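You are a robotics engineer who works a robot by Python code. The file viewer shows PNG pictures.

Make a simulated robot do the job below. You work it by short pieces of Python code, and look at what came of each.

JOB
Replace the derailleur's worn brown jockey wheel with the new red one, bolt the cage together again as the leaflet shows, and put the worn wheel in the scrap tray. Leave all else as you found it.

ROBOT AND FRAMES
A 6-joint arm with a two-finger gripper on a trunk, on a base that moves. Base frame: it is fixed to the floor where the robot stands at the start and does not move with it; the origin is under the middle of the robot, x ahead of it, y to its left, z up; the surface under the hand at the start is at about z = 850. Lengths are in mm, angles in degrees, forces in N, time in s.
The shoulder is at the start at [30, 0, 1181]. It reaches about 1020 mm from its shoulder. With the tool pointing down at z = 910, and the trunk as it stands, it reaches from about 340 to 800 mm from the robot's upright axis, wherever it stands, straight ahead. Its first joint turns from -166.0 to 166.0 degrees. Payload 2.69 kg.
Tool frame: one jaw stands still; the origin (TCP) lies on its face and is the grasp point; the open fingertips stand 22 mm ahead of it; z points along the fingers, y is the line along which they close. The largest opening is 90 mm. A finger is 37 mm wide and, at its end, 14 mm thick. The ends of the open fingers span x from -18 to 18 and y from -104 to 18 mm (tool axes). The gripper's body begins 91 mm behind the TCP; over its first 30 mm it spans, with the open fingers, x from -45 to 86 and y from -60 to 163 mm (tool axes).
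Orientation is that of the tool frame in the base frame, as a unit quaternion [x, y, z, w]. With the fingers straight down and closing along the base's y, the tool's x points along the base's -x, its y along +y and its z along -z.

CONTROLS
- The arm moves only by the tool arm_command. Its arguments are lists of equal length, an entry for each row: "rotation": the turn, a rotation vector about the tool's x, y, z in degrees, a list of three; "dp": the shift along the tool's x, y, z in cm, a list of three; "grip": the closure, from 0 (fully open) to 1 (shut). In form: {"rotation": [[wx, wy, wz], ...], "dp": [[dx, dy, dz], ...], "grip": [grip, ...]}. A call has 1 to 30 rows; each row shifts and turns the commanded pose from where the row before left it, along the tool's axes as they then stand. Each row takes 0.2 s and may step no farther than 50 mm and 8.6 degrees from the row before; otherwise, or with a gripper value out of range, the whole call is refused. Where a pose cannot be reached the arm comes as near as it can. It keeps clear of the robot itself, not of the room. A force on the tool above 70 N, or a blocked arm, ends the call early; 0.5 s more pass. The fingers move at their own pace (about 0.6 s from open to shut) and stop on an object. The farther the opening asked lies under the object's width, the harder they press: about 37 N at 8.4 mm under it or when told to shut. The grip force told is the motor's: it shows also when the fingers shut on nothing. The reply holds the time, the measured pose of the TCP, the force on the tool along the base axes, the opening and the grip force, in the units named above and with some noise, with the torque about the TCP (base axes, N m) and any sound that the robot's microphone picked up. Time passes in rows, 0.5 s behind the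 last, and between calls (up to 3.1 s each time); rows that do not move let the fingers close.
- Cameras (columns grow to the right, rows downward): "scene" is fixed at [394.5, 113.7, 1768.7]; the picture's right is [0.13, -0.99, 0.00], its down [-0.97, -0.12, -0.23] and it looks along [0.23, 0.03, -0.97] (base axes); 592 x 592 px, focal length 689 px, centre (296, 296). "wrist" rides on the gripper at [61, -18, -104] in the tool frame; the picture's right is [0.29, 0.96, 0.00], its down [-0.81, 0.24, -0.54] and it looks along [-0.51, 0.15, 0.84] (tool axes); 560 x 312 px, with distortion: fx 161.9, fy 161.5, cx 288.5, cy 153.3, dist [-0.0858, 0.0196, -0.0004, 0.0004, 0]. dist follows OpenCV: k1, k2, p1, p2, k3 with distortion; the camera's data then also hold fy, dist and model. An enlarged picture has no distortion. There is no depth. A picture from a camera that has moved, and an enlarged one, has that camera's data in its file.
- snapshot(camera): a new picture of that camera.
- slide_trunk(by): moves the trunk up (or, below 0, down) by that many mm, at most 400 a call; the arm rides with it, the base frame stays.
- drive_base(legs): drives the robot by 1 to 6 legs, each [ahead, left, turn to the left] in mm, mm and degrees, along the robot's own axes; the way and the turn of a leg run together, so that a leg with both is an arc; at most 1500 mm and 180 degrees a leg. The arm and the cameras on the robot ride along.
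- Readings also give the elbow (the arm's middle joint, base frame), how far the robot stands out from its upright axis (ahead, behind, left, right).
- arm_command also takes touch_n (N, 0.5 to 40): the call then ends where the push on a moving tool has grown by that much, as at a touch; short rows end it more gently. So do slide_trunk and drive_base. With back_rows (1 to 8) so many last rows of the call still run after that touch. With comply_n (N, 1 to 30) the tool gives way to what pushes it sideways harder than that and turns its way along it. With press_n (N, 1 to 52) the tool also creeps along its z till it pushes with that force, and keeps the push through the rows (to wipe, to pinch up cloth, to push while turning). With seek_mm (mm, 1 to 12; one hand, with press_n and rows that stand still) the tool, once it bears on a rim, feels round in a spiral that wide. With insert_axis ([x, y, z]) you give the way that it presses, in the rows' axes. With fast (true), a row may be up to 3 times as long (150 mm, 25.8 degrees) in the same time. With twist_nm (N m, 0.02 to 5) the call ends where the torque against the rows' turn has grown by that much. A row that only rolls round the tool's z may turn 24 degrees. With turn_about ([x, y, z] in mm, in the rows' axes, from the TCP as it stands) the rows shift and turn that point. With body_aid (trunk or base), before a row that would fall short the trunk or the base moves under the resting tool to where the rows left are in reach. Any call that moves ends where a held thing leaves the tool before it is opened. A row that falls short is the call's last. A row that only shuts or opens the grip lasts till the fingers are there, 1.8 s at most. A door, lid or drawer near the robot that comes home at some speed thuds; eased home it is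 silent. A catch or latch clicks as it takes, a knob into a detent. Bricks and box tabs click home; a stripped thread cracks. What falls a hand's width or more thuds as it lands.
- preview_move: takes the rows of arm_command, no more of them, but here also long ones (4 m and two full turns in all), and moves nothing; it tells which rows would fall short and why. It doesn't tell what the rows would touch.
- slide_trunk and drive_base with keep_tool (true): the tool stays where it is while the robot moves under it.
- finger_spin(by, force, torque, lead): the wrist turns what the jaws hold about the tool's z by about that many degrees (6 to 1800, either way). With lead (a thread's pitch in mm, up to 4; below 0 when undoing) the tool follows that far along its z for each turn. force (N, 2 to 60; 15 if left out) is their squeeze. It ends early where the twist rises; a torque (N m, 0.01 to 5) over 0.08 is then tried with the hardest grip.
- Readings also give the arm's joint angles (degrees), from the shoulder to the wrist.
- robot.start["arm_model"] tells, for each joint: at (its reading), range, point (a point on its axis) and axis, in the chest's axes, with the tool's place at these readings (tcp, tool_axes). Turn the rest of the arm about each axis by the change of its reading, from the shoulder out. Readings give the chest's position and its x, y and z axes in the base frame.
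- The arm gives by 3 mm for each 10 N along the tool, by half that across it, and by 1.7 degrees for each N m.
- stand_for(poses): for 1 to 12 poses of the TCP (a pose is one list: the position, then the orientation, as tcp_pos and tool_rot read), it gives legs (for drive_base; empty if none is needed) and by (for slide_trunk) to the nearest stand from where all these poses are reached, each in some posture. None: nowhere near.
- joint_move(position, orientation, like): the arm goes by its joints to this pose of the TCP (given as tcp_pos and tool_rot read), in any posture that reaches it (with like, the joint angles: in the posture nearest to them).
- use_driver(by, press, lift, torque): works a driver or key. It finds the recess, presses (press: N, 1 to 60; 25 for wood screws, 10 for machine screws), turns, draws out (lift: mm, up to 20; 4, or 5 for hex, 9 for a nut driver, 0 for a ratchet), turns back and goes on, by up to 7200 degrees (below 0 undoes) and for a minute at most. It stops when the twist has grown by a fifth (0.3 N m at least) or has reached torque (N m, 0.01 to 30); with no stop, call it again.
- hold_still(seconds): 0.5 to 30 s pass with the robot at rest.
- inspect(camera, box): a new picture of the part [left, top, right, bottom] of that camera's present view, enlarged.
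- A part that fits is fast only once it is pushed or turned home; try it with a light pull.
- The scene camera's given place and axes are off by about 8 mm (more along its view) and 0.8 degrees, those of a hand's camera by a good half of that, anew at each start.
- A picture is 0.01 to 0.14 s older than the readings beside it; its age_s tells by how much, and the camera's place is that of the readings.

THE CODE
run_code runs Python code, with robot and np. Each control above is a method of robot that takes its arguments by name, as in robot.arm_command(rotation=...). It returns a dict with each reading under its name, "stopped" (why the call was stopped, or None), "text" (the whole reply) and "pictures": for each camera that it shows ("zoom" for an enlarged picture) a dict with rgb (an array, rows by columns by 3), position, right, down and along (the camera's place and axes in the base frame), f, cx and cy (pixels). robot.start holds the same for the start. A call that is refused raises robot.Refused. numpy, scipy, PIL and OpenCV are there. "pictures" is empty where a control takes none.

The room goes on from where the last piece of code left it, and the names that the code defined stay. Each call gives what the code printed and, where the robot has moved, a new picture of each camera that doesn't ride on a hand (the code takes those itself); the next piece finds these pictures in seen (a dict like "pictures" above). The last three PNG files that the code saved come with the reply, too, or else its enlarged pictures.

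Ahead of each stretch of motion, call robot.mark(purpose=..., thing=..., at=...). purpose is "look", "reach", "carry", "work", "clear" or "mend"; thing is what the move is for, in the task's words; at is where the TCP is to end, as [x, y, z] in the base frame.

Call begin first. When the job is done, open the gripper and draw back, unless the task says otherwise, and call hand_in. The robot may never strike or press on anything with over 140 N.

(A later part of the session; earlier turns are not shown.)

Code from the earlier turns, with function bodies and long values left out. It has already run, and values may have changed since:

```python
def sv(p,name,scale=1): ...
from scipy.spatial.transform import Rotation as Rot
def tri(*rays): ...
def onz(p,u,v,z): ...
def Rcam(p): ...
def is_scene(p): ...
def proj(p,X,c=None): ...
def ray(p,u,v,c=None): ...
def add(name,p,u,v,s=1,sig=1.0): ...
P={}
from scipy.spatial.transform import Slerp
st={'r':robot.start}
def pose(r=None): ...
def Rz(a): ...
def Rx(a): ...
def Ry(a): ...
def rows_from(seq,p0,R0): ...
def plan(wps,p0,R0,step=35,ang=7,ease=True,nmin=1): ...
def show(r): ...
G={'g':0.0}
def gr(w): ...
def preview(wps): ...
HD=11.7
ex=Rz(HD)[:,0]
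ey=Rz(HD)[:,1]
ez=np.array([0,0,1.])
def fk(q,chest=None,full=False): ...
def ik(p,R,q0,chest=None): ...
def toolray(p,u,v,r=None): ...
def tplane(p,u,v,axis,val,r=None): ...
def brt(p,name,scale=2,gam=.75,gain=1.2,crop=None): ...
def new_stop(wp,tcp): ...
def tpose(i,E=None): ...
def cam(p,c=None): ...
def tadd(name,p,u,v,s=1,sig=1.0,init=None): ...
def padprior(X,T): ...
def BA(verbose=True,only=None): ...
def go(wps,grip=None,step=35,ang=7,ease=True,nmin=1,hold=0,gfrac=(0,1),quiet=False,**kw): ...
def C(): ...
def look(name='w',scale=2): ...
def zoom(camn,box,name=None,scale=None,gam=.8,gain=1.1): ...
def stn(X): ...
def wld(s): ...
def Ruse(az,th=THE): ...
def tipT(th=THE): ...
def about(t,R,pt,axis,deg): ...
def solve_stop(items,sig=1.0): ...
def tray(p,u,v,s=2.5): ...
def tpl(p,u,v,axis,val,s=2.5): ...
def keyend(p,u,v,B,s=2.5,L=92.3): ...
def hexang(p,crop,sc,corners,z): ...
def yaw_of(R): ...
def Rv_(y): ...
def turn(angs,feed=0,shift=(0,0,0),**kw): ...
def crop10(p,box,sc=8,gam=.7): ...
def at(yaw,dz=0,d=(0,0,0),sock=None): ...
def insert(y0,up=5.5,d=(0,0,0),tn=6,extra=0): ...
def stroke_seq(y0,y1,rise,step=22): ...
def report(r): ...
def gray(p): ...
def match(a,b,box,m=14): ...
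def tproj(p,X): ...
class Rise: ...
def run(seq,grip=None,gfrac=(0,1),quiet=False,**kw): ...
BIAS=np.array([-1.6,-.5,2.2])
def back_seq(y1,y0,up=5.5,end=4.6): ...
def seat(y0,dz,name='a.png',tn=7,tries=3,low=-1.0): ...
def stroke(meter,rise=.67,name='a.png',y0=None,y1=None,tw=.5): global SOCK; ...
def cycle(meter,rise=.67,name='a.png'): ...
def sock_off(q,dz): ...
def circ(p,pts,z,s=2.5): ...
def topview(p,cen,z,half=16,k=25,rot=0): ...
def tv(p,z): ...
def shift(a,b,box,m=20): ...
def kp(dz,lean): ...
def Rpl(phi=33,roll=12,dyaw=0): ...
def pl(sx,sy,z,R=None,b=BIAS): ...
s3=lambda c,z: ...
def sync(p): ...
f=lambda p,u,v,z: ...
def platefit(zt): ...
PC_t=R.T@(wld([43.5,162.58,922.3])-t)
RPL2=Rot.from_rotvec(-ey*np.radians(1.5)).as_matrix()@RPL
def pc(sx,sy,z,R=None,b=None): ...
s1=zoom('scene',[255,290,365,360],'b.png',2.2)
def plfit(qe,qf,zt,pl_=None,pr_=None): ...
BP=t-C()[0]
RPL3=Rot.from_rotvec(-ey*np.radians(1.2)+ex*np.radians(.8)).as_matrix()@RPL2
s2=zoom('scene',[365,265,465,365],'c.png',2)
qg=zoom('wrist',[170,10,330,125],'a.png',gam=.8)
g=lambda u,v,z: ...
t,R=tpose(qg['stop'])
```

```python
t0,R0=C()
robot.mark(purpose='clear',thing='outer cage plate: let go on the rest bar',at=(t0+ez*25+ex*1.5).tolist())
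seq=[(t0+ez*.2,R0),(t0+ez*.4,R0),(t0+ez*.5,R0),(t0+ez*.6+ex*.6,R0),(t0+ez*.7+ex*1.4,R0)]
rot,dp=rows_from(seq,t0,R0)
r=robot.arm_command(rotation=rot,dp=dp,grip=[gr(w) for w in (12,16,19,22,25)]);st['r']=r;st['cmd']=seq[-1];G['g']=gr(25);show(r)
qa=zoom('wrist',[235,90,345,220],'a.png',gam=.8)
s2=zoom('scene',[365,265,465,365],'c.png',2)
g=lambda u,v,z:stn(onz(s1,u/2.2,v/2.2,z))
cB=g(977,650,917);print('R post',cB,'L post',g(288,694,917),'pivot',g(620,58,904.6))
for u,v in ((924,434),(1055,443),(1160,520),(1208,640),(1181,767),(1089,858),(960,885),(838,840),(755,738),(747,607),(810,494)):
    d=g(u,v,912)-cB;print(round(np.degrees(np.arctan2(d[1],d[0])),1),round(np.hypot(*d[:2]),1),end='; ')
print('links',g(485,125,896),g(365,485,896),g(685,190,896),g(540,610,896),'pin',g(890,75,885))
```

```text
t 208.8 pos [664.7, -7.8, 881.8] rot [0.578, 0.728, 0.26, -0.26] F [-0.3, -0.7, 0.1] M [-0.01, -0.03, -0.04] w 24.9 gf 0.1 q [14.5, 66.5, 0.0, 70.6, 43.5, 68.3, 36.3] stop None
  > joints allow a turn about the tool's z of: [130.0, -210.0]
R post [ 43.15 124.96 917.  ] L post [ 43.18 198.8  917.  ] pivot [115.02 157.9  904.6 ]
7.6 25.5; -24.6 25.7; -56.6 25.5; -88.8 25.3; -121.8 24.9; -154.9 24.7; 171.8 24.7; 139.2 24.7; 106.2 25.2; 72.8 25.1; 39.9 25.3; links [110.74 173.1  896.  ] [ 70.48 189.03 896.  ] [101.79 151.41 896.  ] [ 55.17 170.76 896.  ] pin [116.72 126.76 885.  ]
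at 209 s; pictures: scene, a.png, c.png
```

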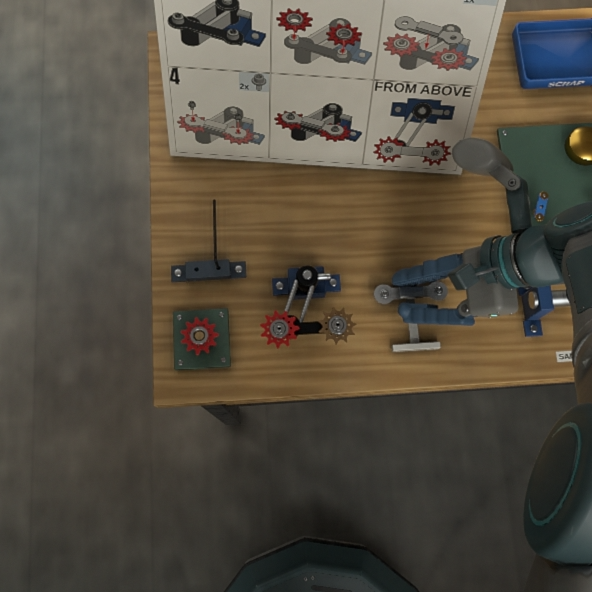

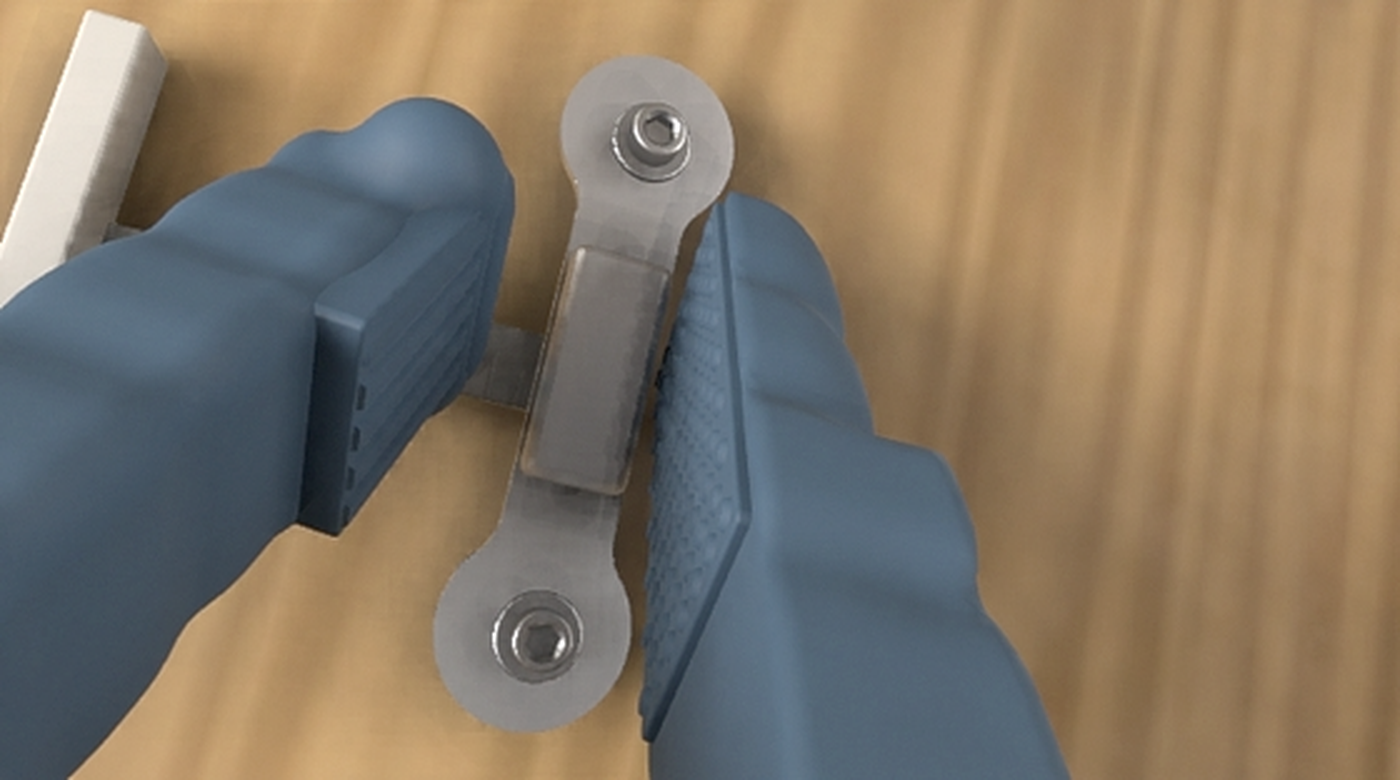

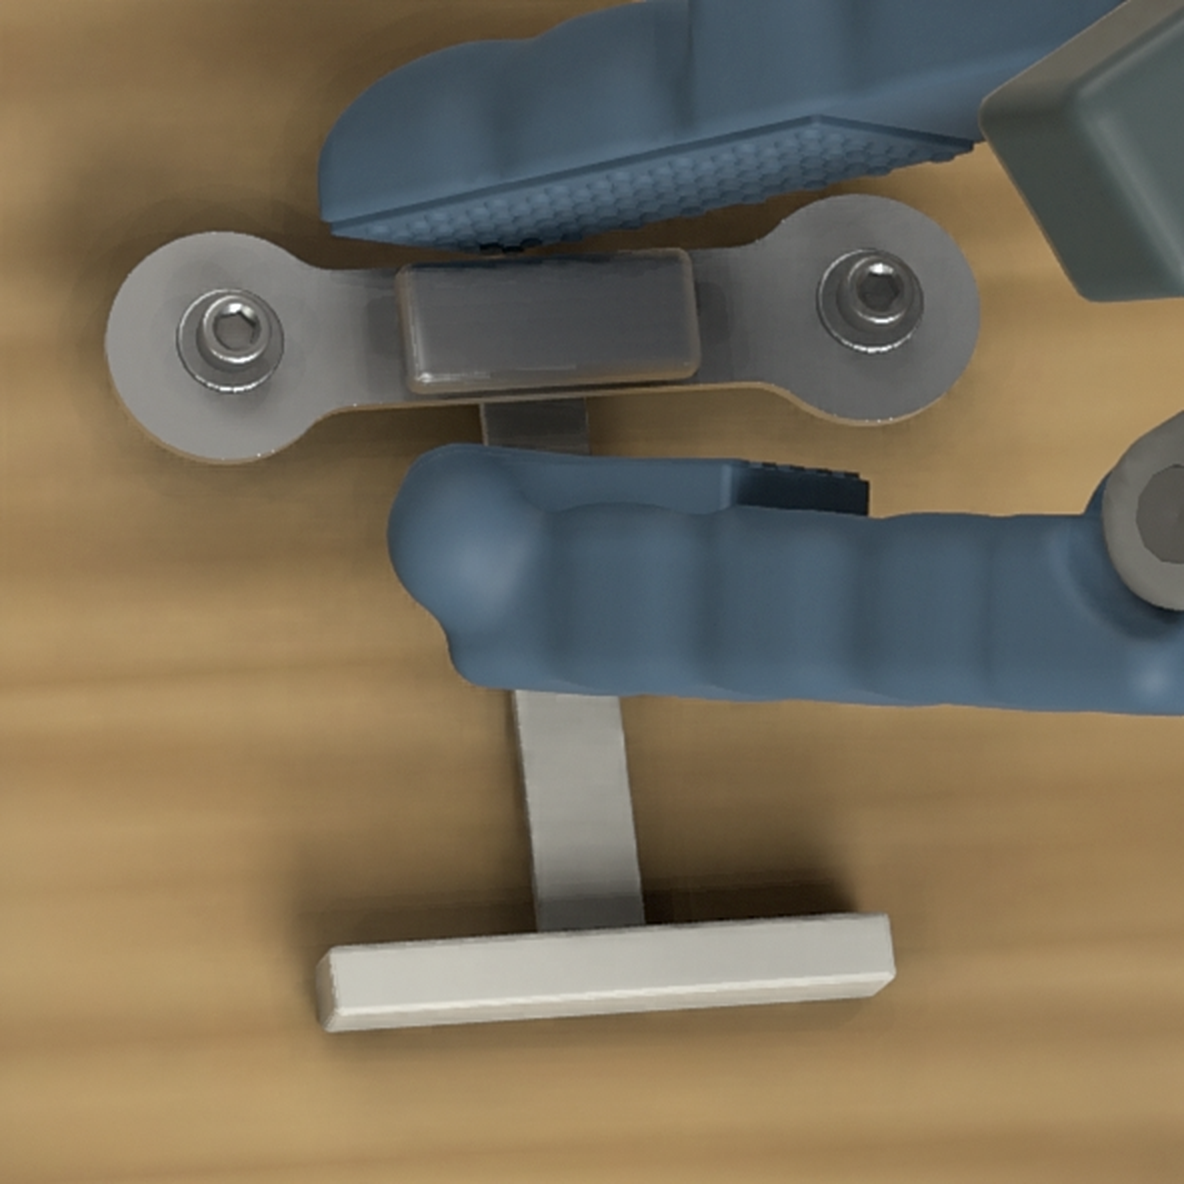

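```python
def wh(sx,sy,z,dl,gap=0,b=BIAS,rad=24.1,zt=10):
    R=Rv_(HD+dl-90);return (wld([sx,sy,z])+R[:,1]*(rad+gap)+ez*zt-b,R)
t0,R0=C();tg=wh(43.6,125.1,911.7+22,24,3)
robot.mark(purpose='reach',thing='worn brown jockey wheel',at=wh(43.6,125.1,911.7,24)[0].tolist())
sl=Slerp([0,1],Rot.from_matrix([R0,tg[1]]))
wps=[(t0+ez*12+ex*1.2,R0),(t0+ez*32+ex*1+ey*3,sl(.05).as_matrix()),(t0+ez*72-ex*8+ey*38,sl(.4).as_matrix()),(tg[0]+ez*18-ey*22+ex*3,sl(.85).as_matrix()),tg]
r=go(wps,grip=gr(62),step=22,ang=6,gfrac=(.3,.8))
qa=zoom('wrist',[200,70,345,170],'a.png',gam=.8)
for k in ['pivot top','rivet R','bt2','rh1']:print(k,proj(qa,P[k])*2.5)
```

```text
t 211.7 pos [609.8, 100.5, 944.8] rot [0.456, 0.89, -0.001, -0.001] F [1.1, 0.0, -0.3] M [0.02, -0.02, 0.01] w 62.1 gf 0.1 q [-9.8, 44.3, 0.0, 95.2, 0.1, 40.4, 64.1] stop None
  > joints allow a turn about the tool's z of: [100.0, -230.0]
  meas-cmd [-1.79 -2.1   3.3 ] [-0.05  0.15  0.04]
pivot top [1196.61  564.12]
rivet R [973.22 577.69]
bt2 [411.78 383.09]
rh1 [ 979.29 -262.89]
at 212 s; pictures: scene, a.png
```

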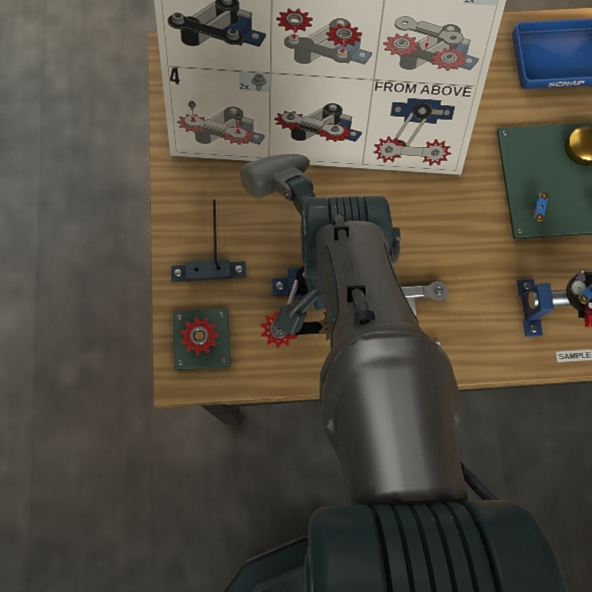

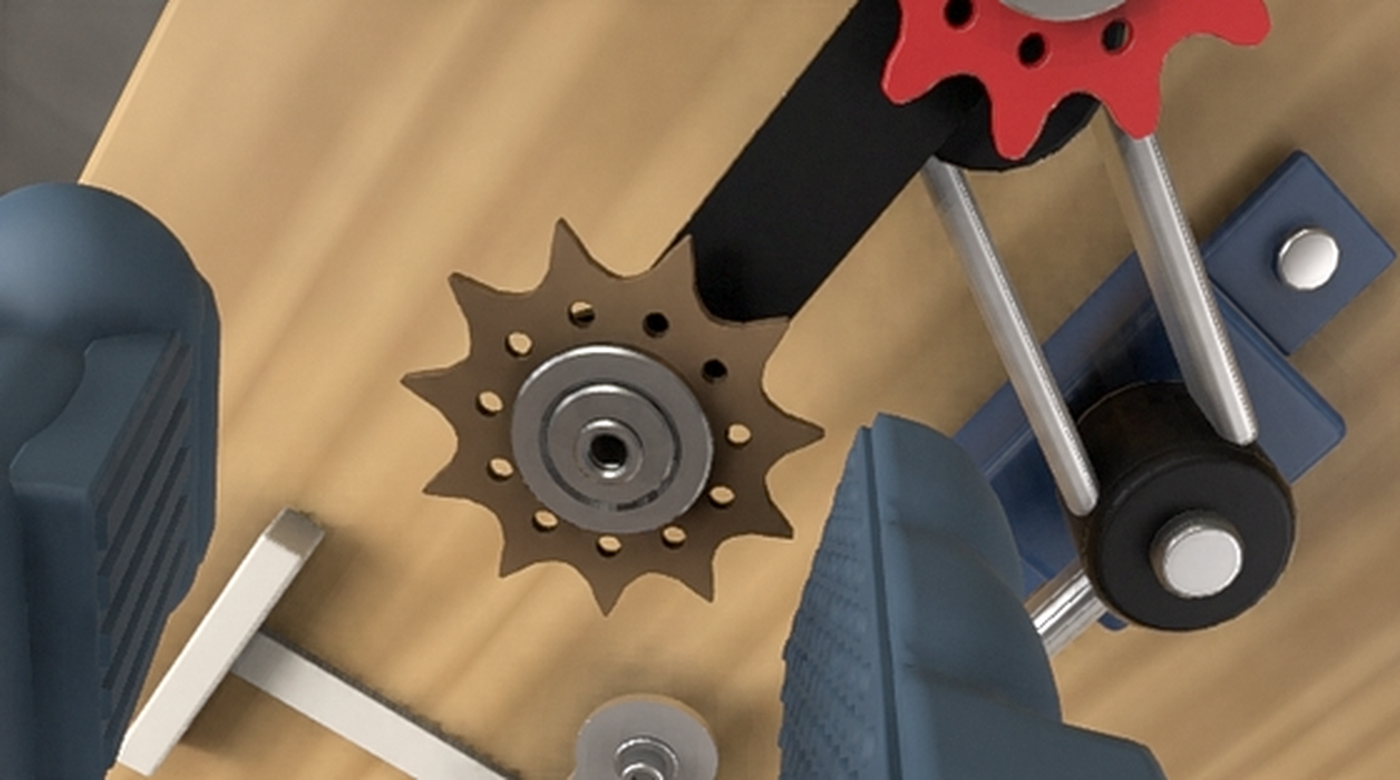

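```python
qz=zoom('wrist',[245,108,280,143],'a.png',gam=.8)
print(proj(qa,P['nbA'])*2.5,proj(qa,P['nbB'])*2.5)
solve_stop([('pivot top',qa,1202,562,2.5),('nbA',qa,264,535,2.5),('nbB',qa,303,557,2.5),('bh1',qa,518,344,2.5),('bh2',qa,489,404,2.5)])
t,R=tpose(qa['stop']);print('t-cmd',t-C()[0],stn(t))
for (u,v),(a,b) in (((825,433),(924,434)),):pass
ws=[(825,433),(793,537),(712,602),(607,615),(500,576),(424,491),(401,381),(452,273),(562,218),(692,235),(790,318)]
ss=[(924,434),(1055,443),(1160,520),(1208,640),(1181,767),(1089,858),(960,885),(838,840),(755,738),(747,607),(810,494)]
for (u,v),(a,b) in zip(ws,ss):
    X=onz(qa,u/2.5,v/2.5,912);print(stn(X)[:2],R.T@(X-t),stn(tri(ray(qa,u/2.5,v/2.5),ray(s1,a/2.2,b/2.2))[0]))
```

```text
[266.07 537.12] [309.4  562.85]
stop 87 e [ 0.92 -0.26 -1.12 -0.07 -0.01 -0.02] res [-1.7  0.  -1.3  0.   0.6  1.6  1.2 -0.3  1.  -0.7]
t-cmd [-2.31 -2.66  2.14] [ 67.22 134.16 943.64]
[ 63.08 141.75] [ 8.57 -0.56 31.65] [ 80.18 123.78 854.95]
[ 69.1  128.46] [-6.02 -0.45 31.63] [ 79.05 111.   870.82]
[ 67.13 114.23] [-18.23  -8.01  31.64] [ 68.07 102.09 889.29]
[ 57.84 103.67] [-24.12 -20.79  31.69] [ 52.75  98.75 902.81]
[43.97 99.53] [-22.28 -35.15  31.76] [ 36.58 103.04 914.78]
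[ 30.36 103.7 ] [-12.95 -45.89  31.83] [ 24.31 113.78 924.76]
[ 21.07 114.36] [  0.56 -50.07  31.87] [ 18.41 128.32 934.66]
[ 19.07 129.15] [ 14.89 -45.9   31.87] [ 19.81 142.28 942.23]
[ 25.08 142.1 ] [ 24.3  -35.15  31.84] [ 27.07 152.35 949.05]
[ 36.94 149.88] [ 26.6  -21.16  31.78] [ 39.49 153.67 940.44]
[ 50.98 149.78] [20.81 -8.36 31.71] [ 61.77 141.4  887.42]
at 212 s; pictures: a.png
```

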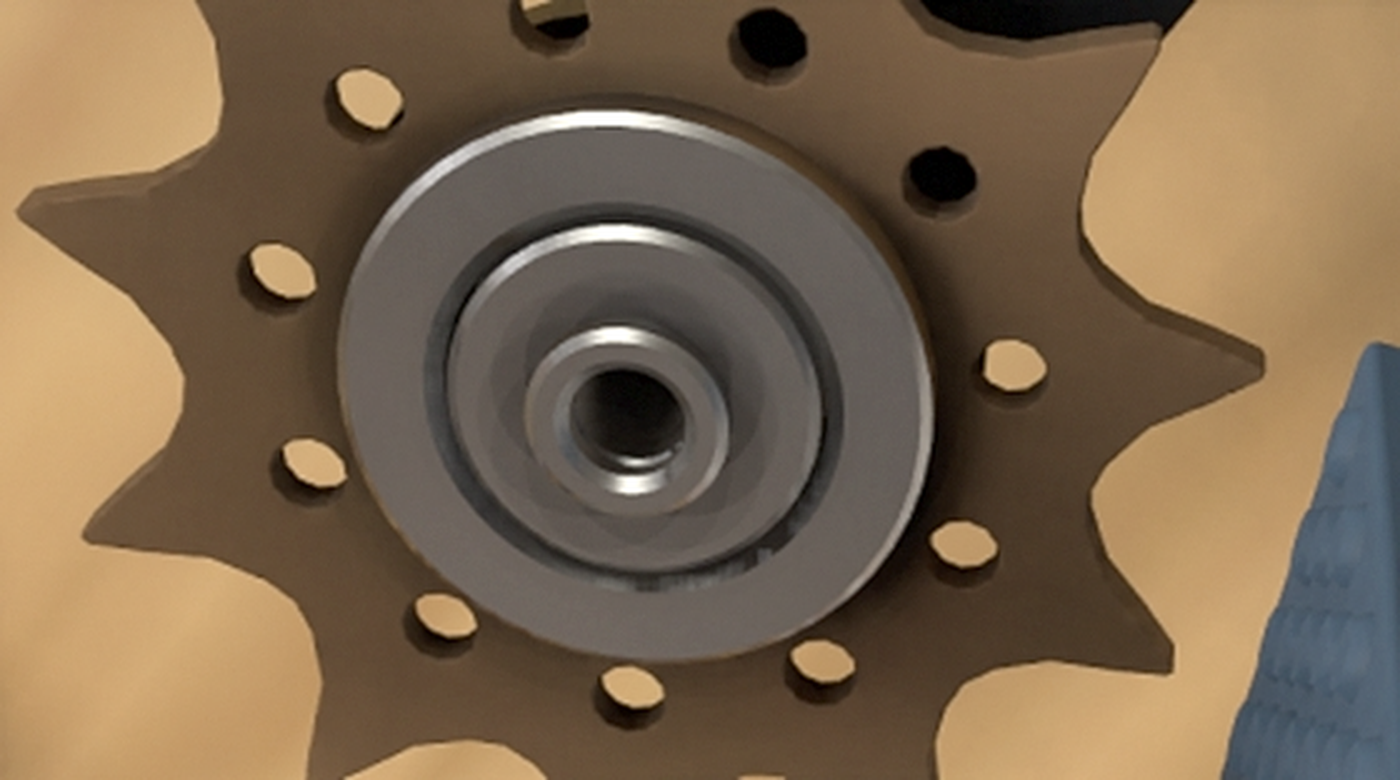

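```python
for (u,v),(a,b) in list(zip(ws,ss[-1:]+ss[:-1]))[::2]:print(stn(tri(ray(qa,u/2.5,v/2.5),ray(s1,a/2.2,b/2.2))[0]),end=' ')
print('\ncollar',stn(tri(ray(qz,628/2.5,420/2.5),ray(s1,978/2.2,645/2.2))[0]),s3(circ(qz,[(526,410),(622,326),(730,425),(635,515),(555,350),(700,352),(705,487),(556,482)],919.2),919.2),'csk',s3(circ(qz,[(556,415),(700,425),(630,493),(625,358)],919.4),919.4))
print('hub',s3(circ(qz,[(338,360),(610,112),(935,410),(660,660),(420,170),(850,215),(870,575),(430,575)],916.5),916.5),'post',s3(circ(qz,[(446,385),(622,224),(825,410),(645,572)],917),917))
t0,R0=C();t1=t0+R0[:,1]*1.2+R0[:,0]*1.0
r=go([(t1+R0[:,1]*.6-ez*8,R0),(t1-ez*21.3,R0)],step=7,touch_n=5,grip=gr(57))
qa=zoom('wrist',[200,70,345,170],'a.png',gam=.8)
t,R=tpose(qa['stop']);print(stn(t))
```

```text
[ 63.33 141.08 909.95] [ 66.77 114.3  912.15] [ 43.81  99.62 912.07] [ 20.93 114.37 911.85] [ 25.09 140.91 908.35] [ 51.66 148.64 907.46] 
collar [ 44.02 124.71 916.06] [ 43.78 126.09 919.2    4.     0.08] csk [ 43.86 125.98 919.4    2.83   0.02]
hub [ 43.77 125.8  916.5   11.8    0.12] post [ 43.85 125.9  917.     7.44   0.04]
t 214.2 pos [611.1, 103.0, 922.5] rot [0.458, 0.889, 0.0, -0.002] F [0.4, 0.4, -0.4] M [0.02, 0.02, -0.01] w 57.2 gf 0.1 q [-10.0, 46.5, 0.0, 95.0, 0.0, 38.4, 64.4] stop None
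  > joints allow a turn about the tool's z of: [100.0, -230.0]
  meas-cmd [-0.88 -1.11  2.3 ] [ 0.1   0.2  -0.21]
[ 67.67 135.25 923.01]
at 214 s; pictures: scene, a.png
```

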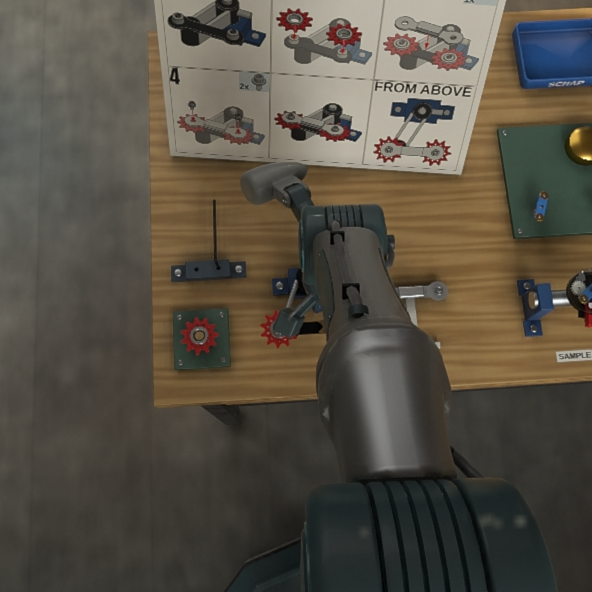

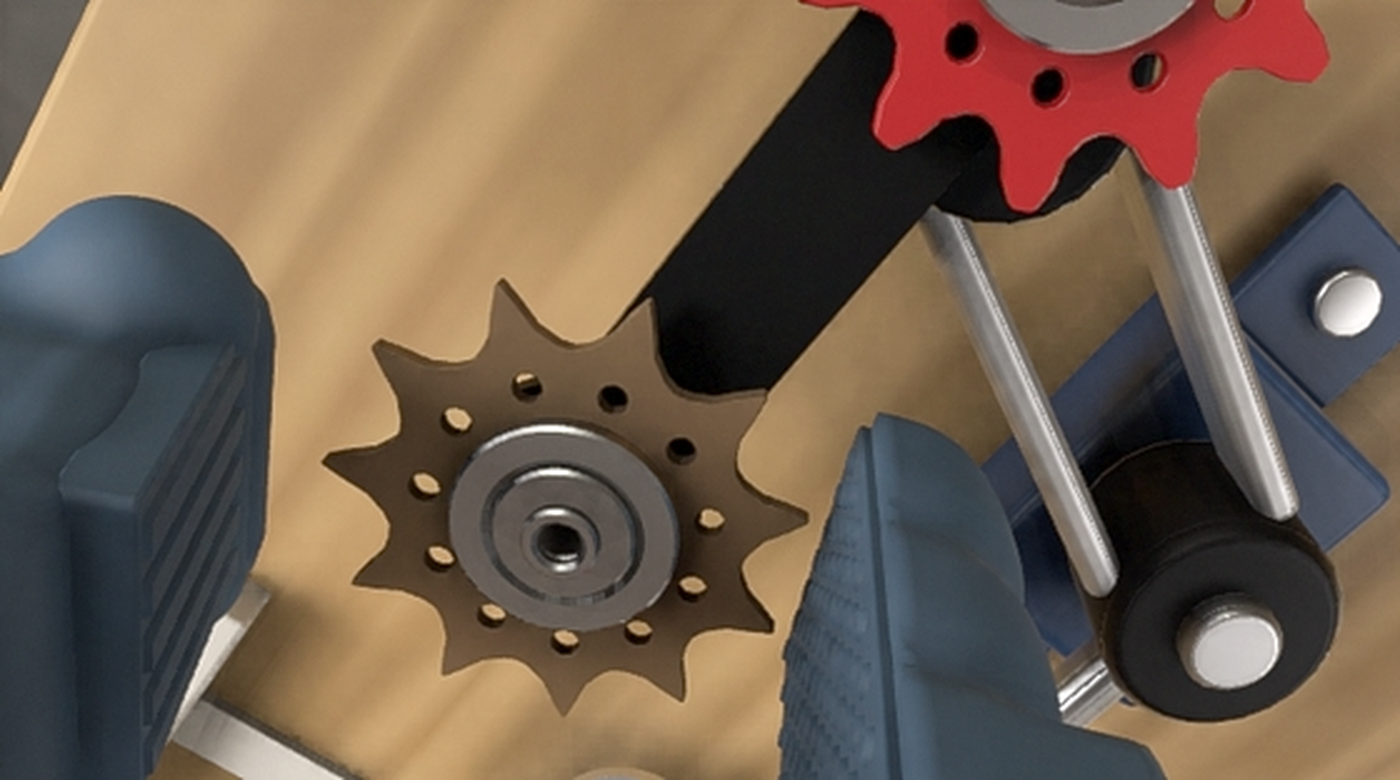

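```python
w2=[(808,519),(773,632),(685,701),(564,716),(443,675),(353,583),(322,460),(374,344),(500,282),(653,300),(767,394)]
for z in (9,11,13):
    Q=np.array([tpl(qa,u,v,2,z) for u,v in w2]);A=np.c_[2*Q[:,:2],np.ones(11)];c=np.linalg.lstsq(A,(Q[:,:2]**2).sum(1),rcond=None)[0];print(z,c[:2],np.sqrt(c[2]+c[:2]@c[:2]),Q[:2,1])
t0,R0=C();t1=t0-R0[:,1]*1.0
seq=[(t0-R0[:,1]*.5,R0)]+[(t1,R0)]*4
rot,dp=rows_from(seq,t0,R0)
r=robot.arm_command(rotation=rot,dp=dp,grip=[gr(w) for w in (53,49,45,42,42)]);st['r']=r;st['cmd']=seq[-1];G['g']=gr(42);show(r)
qa=zoom('wrist',[200,70,345,170],'a.png',gam=.8)
```

```text
9 [  0.52 -26.17] 25.236552380979884 [-2.27 -2.12]
11 [ -0.58 -26.34] 25.682071351923923 [-2.01 -1.86]
13 [ -1.68 -26.5 ] 26.12759032286797 [-1.75 -1.6 ]
t 216.0 pos [608.4, 99.9, 922.4] rot [0.457, 0.889, 0.002, -0.002] F [-2.7, -1.8, 1.1] M [-0.07, 0.07, 0.01] w 48.5 gf 22.7 q [-9.8, 46.4, 0.0, 95.4, 0.6, 38.1, 63.8] stop None
  > mean force: [-3.3, -1.91, 0.76] | joints allow a turn about the tool's z of: [100.0, -230.0]
at 216 s; pictures: scene, a.png
```

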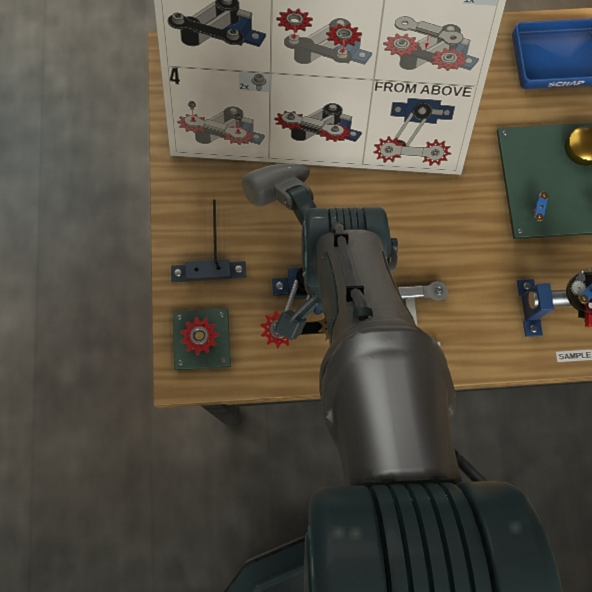

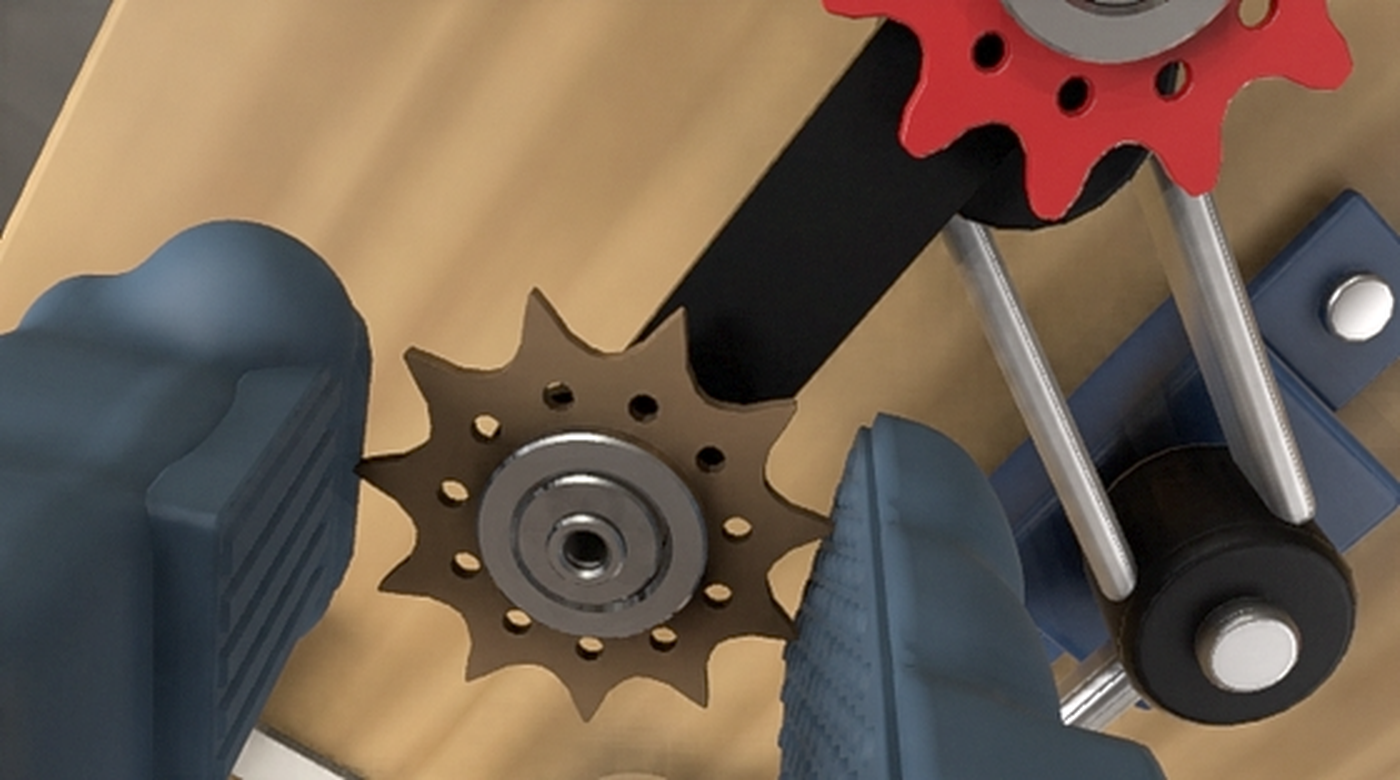

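```python
t0,R0=C();WC=np.array([0,-23.9,10.5])
def whc(sx,sy,z,dl,b=BIAS,wc=None):
    R=Rv_(HD+dl-90);return (wld([sx,sy,z])-R@(WC if wc is None else wc)-b,R)
BW=np.array([-2,-1.4,2.4])
robot.mark(purpose='carry',thing='worn brown jockey wheel: off its post and aside',at=whc(115.3,158,905.5,64,BW)[0].tolist())
t1=t0-R0[:,1]*1.3
r=run([(t1+ez*z,R0) for z in (.5,3,7,12,17)],touch_n=8,grip=gr(40))
qa=zoom('wrist',[200,70,345,170],'a.png',gam=.8)
```

```text
t 217.7 pos [607.3, 99.1, 939.4] rot [0.458, 0.889, 0.003, 0.0] F [-0.3, 1.2, -0.2] M [-0.01, 0.03, 0.04] w 48.2 gf 36.2 q [-9.7, 44.4, 0.0, 96.1, 0.5, 38.9, 63.8] stop None
  > joints allow a turn about the tool's z of: [100.0, -230.0]
  meas-cmd [-2.82 -3.67  2.2 ] [ 0.31 -0.16 -0.21]
at 218 s; pictures: scene, a.png
```

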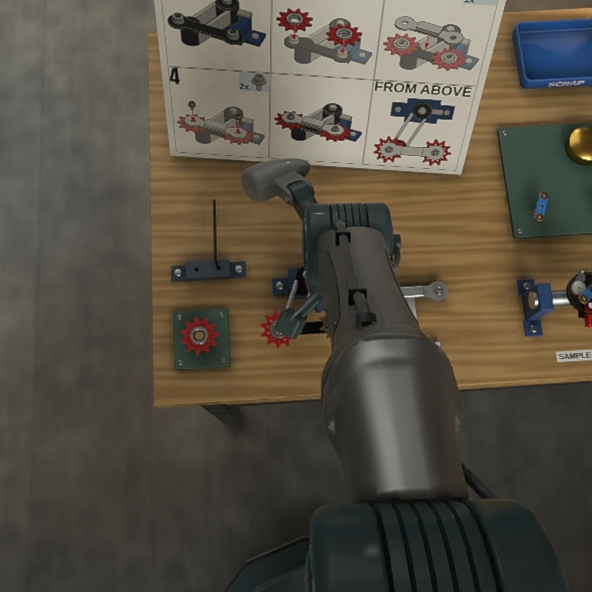

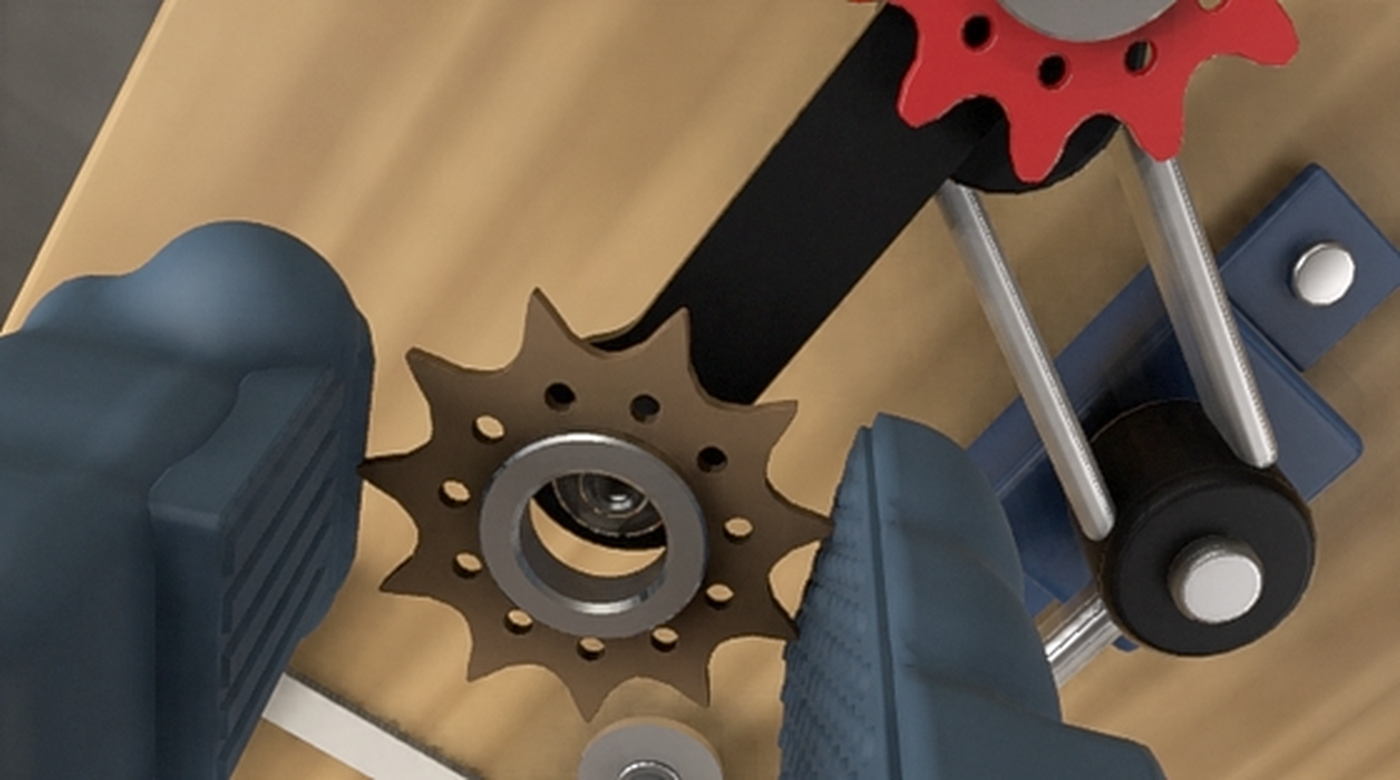

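```python
r=go([whc(48,127,940,26,BW),whc(80,142,942,44,BW),whc(110,156,932,61,BW),whc(115.3,158,922,64,BW),whc(115.3,158,913.5,64,BW)],step=16,ang=7)
qa=zoom('wrist',[200,70,345,170],'a.png',gam=.7)
qz=zoom('wrist',[240,115,280,150],'b.png',gam=.6)
for k in ['pivot top','rivet R','hole R','holder rivet R','rh1','rt1']:print(k,proj(qa,P[k])*2.5)
```

```text
t 220.0 pos [657.6, 156.3, 924.4] rot [0.126, 0.992, 0.0, 0.003] F [-0.1, 0.2, -0.6] M [0.03, 0.02, 0.01] w 48.2 gf 36.6 q [-14.0, 52.2, 0.0, 82.0, -0.1, 45.3, 28.6] stop None
  > joints allow a turn about the tool's z of: [140.0, -200.0]
  meas-cmd [-1.83 -1.3   2.8 ] [-0.04 -0.34 -0.18]
pivot top [613.99 488.16]
rivet R [417.48 391.8 ]
hole R [1508.73  423.53]
holder rivet R [1292.69  425.63]
rh1 [ 904.76 -732.59]
rt1 [1134.2  -162.33]
at 220 s; pictures: scene, a.png, b.png
```

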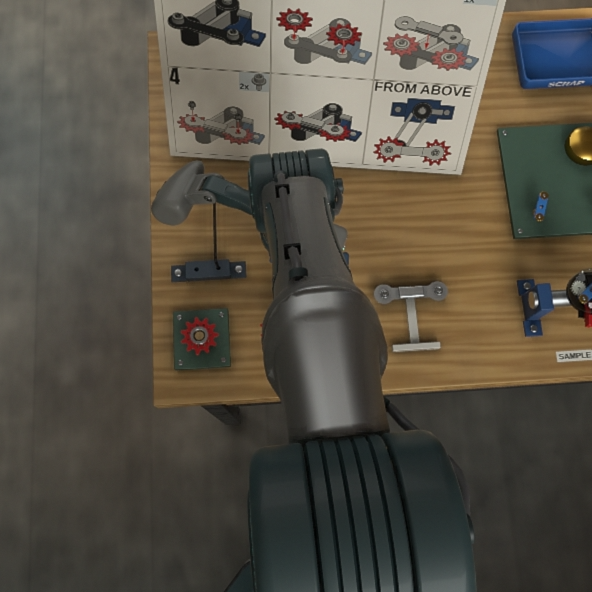

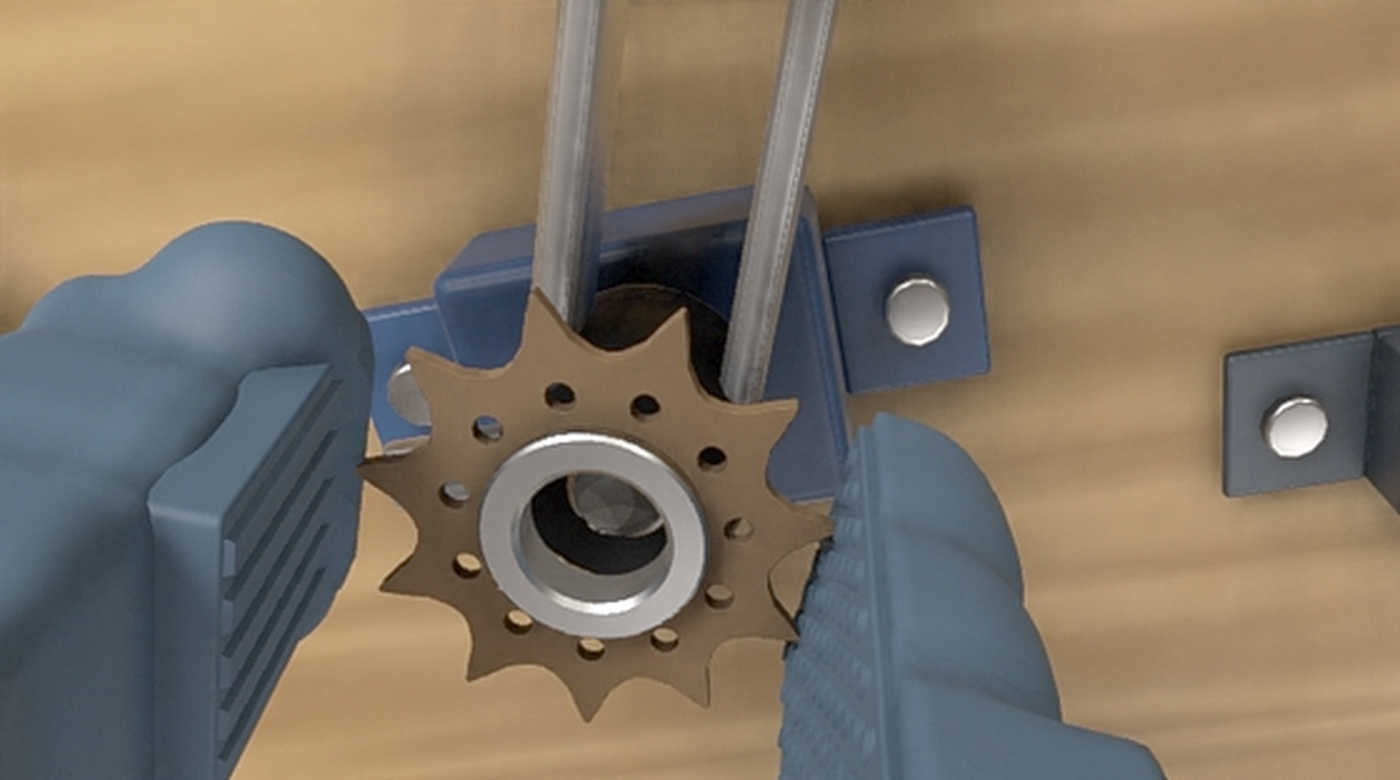

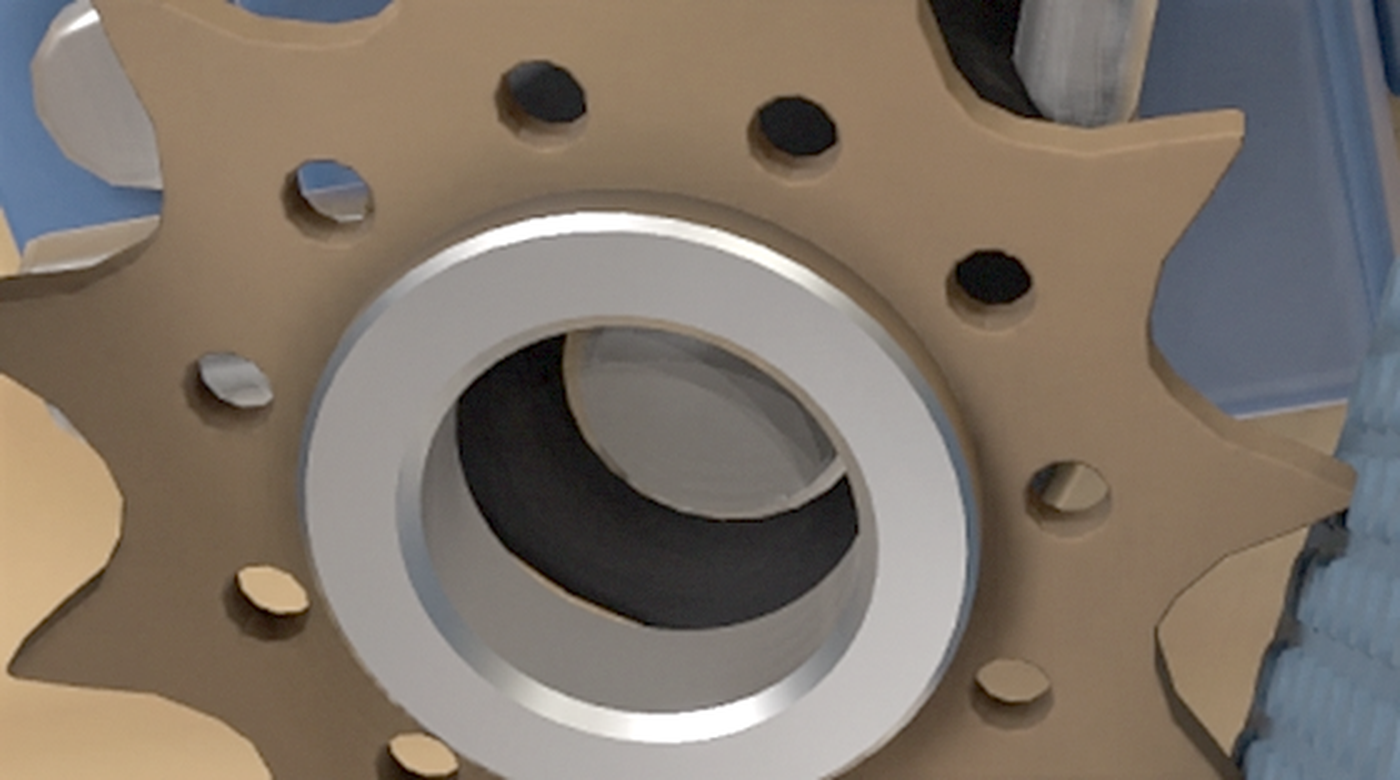

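```python
def tcirc(p,pts,z,s=2.5):
    Q=np.array([tpl(p,u,v,2,z,s)[:2] for u,v in pts])
    A=np.c_[2*Q,np.ones(len(Q))];c=np.linalg.lstsq(A,(Q**2).sum(1),rcond=None)[0]
    r=np.sqrt(c[2]+c[:2]@c[:2]);return np.r_[c[:2],z,r,np.std(np.linalg.norm(Q-c[:2],axis=1))]
top=[(400,480),(470,365),(600,316),(770,365),(879,540),(820,680),(660,743),(500,690)]
for z in (4,5.5,7):print('top csk',tcirc(qz,top,z))
bot=[(458,415),(490,520),(570,595),(690,630),(800,597),(855,535)]
for z in (12,14,16):print('bot',tcirc(qz,bot,z))
hd=[(566,350),(585,430),(650,497),(740,520),(820,497)]
t,R=tpose(qz['stop']);print('head',tcirc(qz,hd,t[2]-904.6),R.T@(P['pivot top']-t))
w3=[(834,525),(797,640),(707,707),(587,722),(468,681),(379,589),(359,467),(407,352),(535,291),(684,310),(797,403)]
for z in (8,10):print('teeth',tcirc(qa,w3,z))
```

```text
top csk [  1.51 -22.97   4.     8.19   0.05]
top csk [  0.66 -23.05   5.5    8.3    0.05]
top csk [ -0.2  -23.13   7.     8.42   0.05]
bot [  0.89 -23.07  12.     7.49   0.06]
bot [ -0.18 -23.17  14.     7.62   0.06]
bot [ -1.25 -23.28  16.     7.75   0.06]
head [ -0.06 -21.98  20.26   6.03   0.03] [ -0.03 -22.91  20.23]
teeth [  1.02 -23.1    8.    24.94   0.27]
teeth [ -0.08 -23.2   10.    25.38   0.28]
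at 220 s; pictures: none, as the robot has not moved
```

```python
t0,R0=C();t1=t0+R0@[-.3,1.0,0]
r=run([(t1-ez*z,R0) for z in (2,5,8,10,11.5,13,14.5)],touch_n=4)
print(t0[2]-C()[0][2])
qa=zoom('wrist',[200,70,345,170],'a.png',gam=.7)
```

```text
t 221.9 pos [657.8, 156.3, 914.5] rot [0.127, 0.992, 0.0, 0.003] F [0.2, 0.7, 1.2] M [-0.06, 0.01, -0.01] w 48.2 gf 36.2 q [-14.1, 53.2, 0.0, 81.8, -0.1, 44.5, 28.7] stop stopped in row 7: the force on the tool changed by as much as was asked; the commanded pose now lies on the row's line, as far along as the tool got
  > joints allow a turn about the tool's z of: [140.0, -200.0] | stopped in row 7: the force on the tool changed by as much as was asked; the commanded pose now lies on the row's line, as far along as the tool got
  meas-cmd [-2.16 -2.2   2.2 ] [-0.04 -0.34 -0.29]
9.299999999999955
at 222 s; pictures: scene, a.png
```

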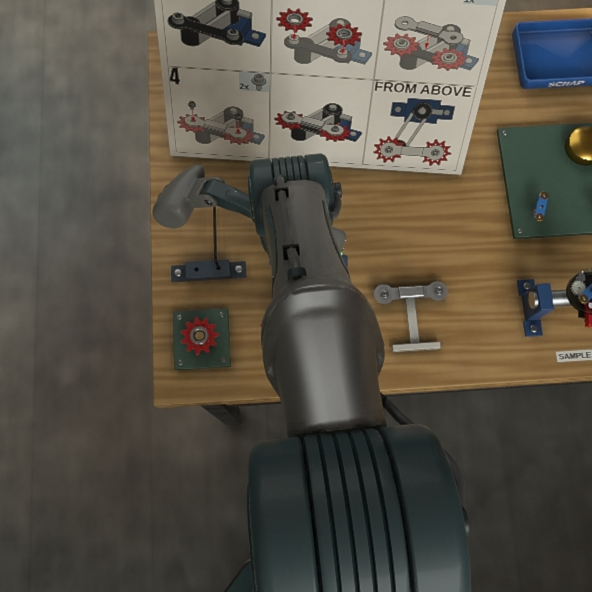

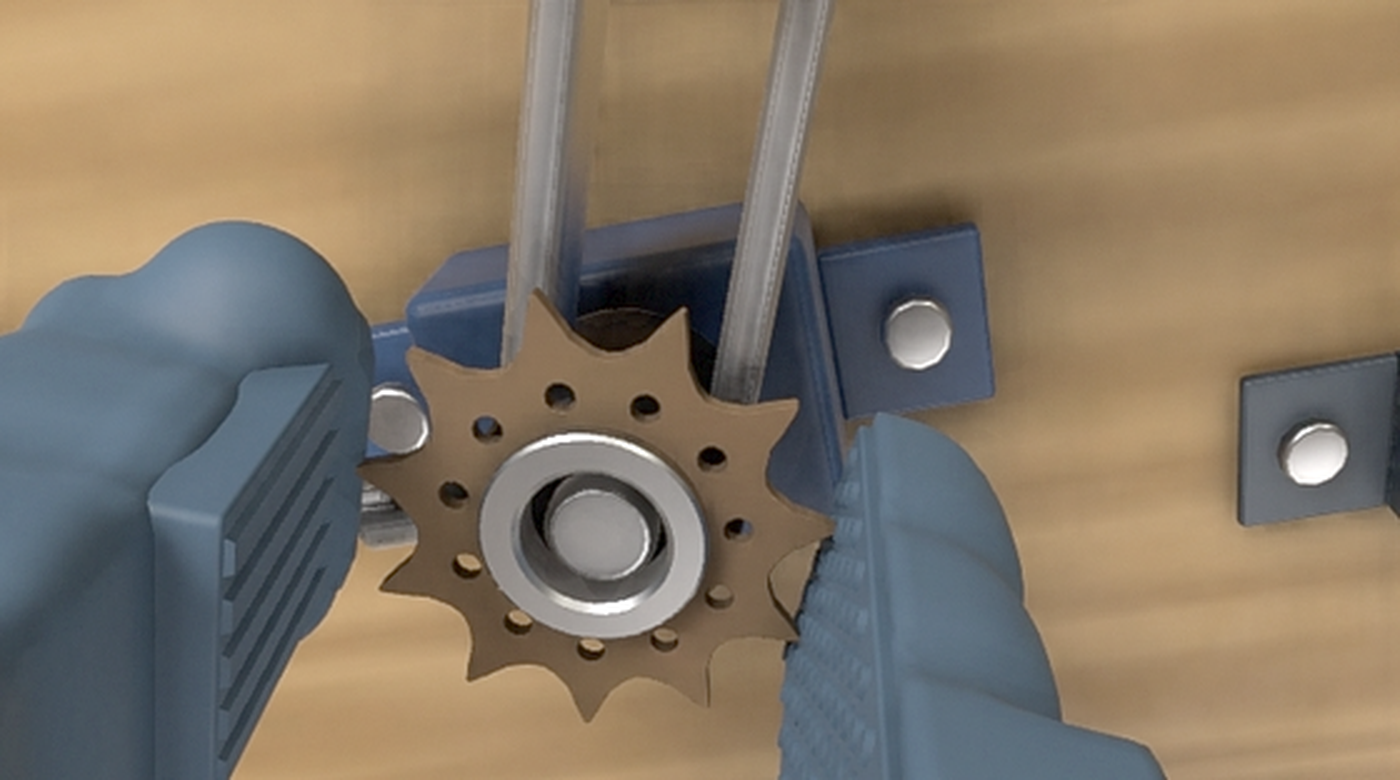

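```python
BRN_cmd=C();BRN_meas=pose()
s3_=zoom('scene',[165,300,235,375],'a.png',2)
```

```text
at 222 s; pictures: a.png
```

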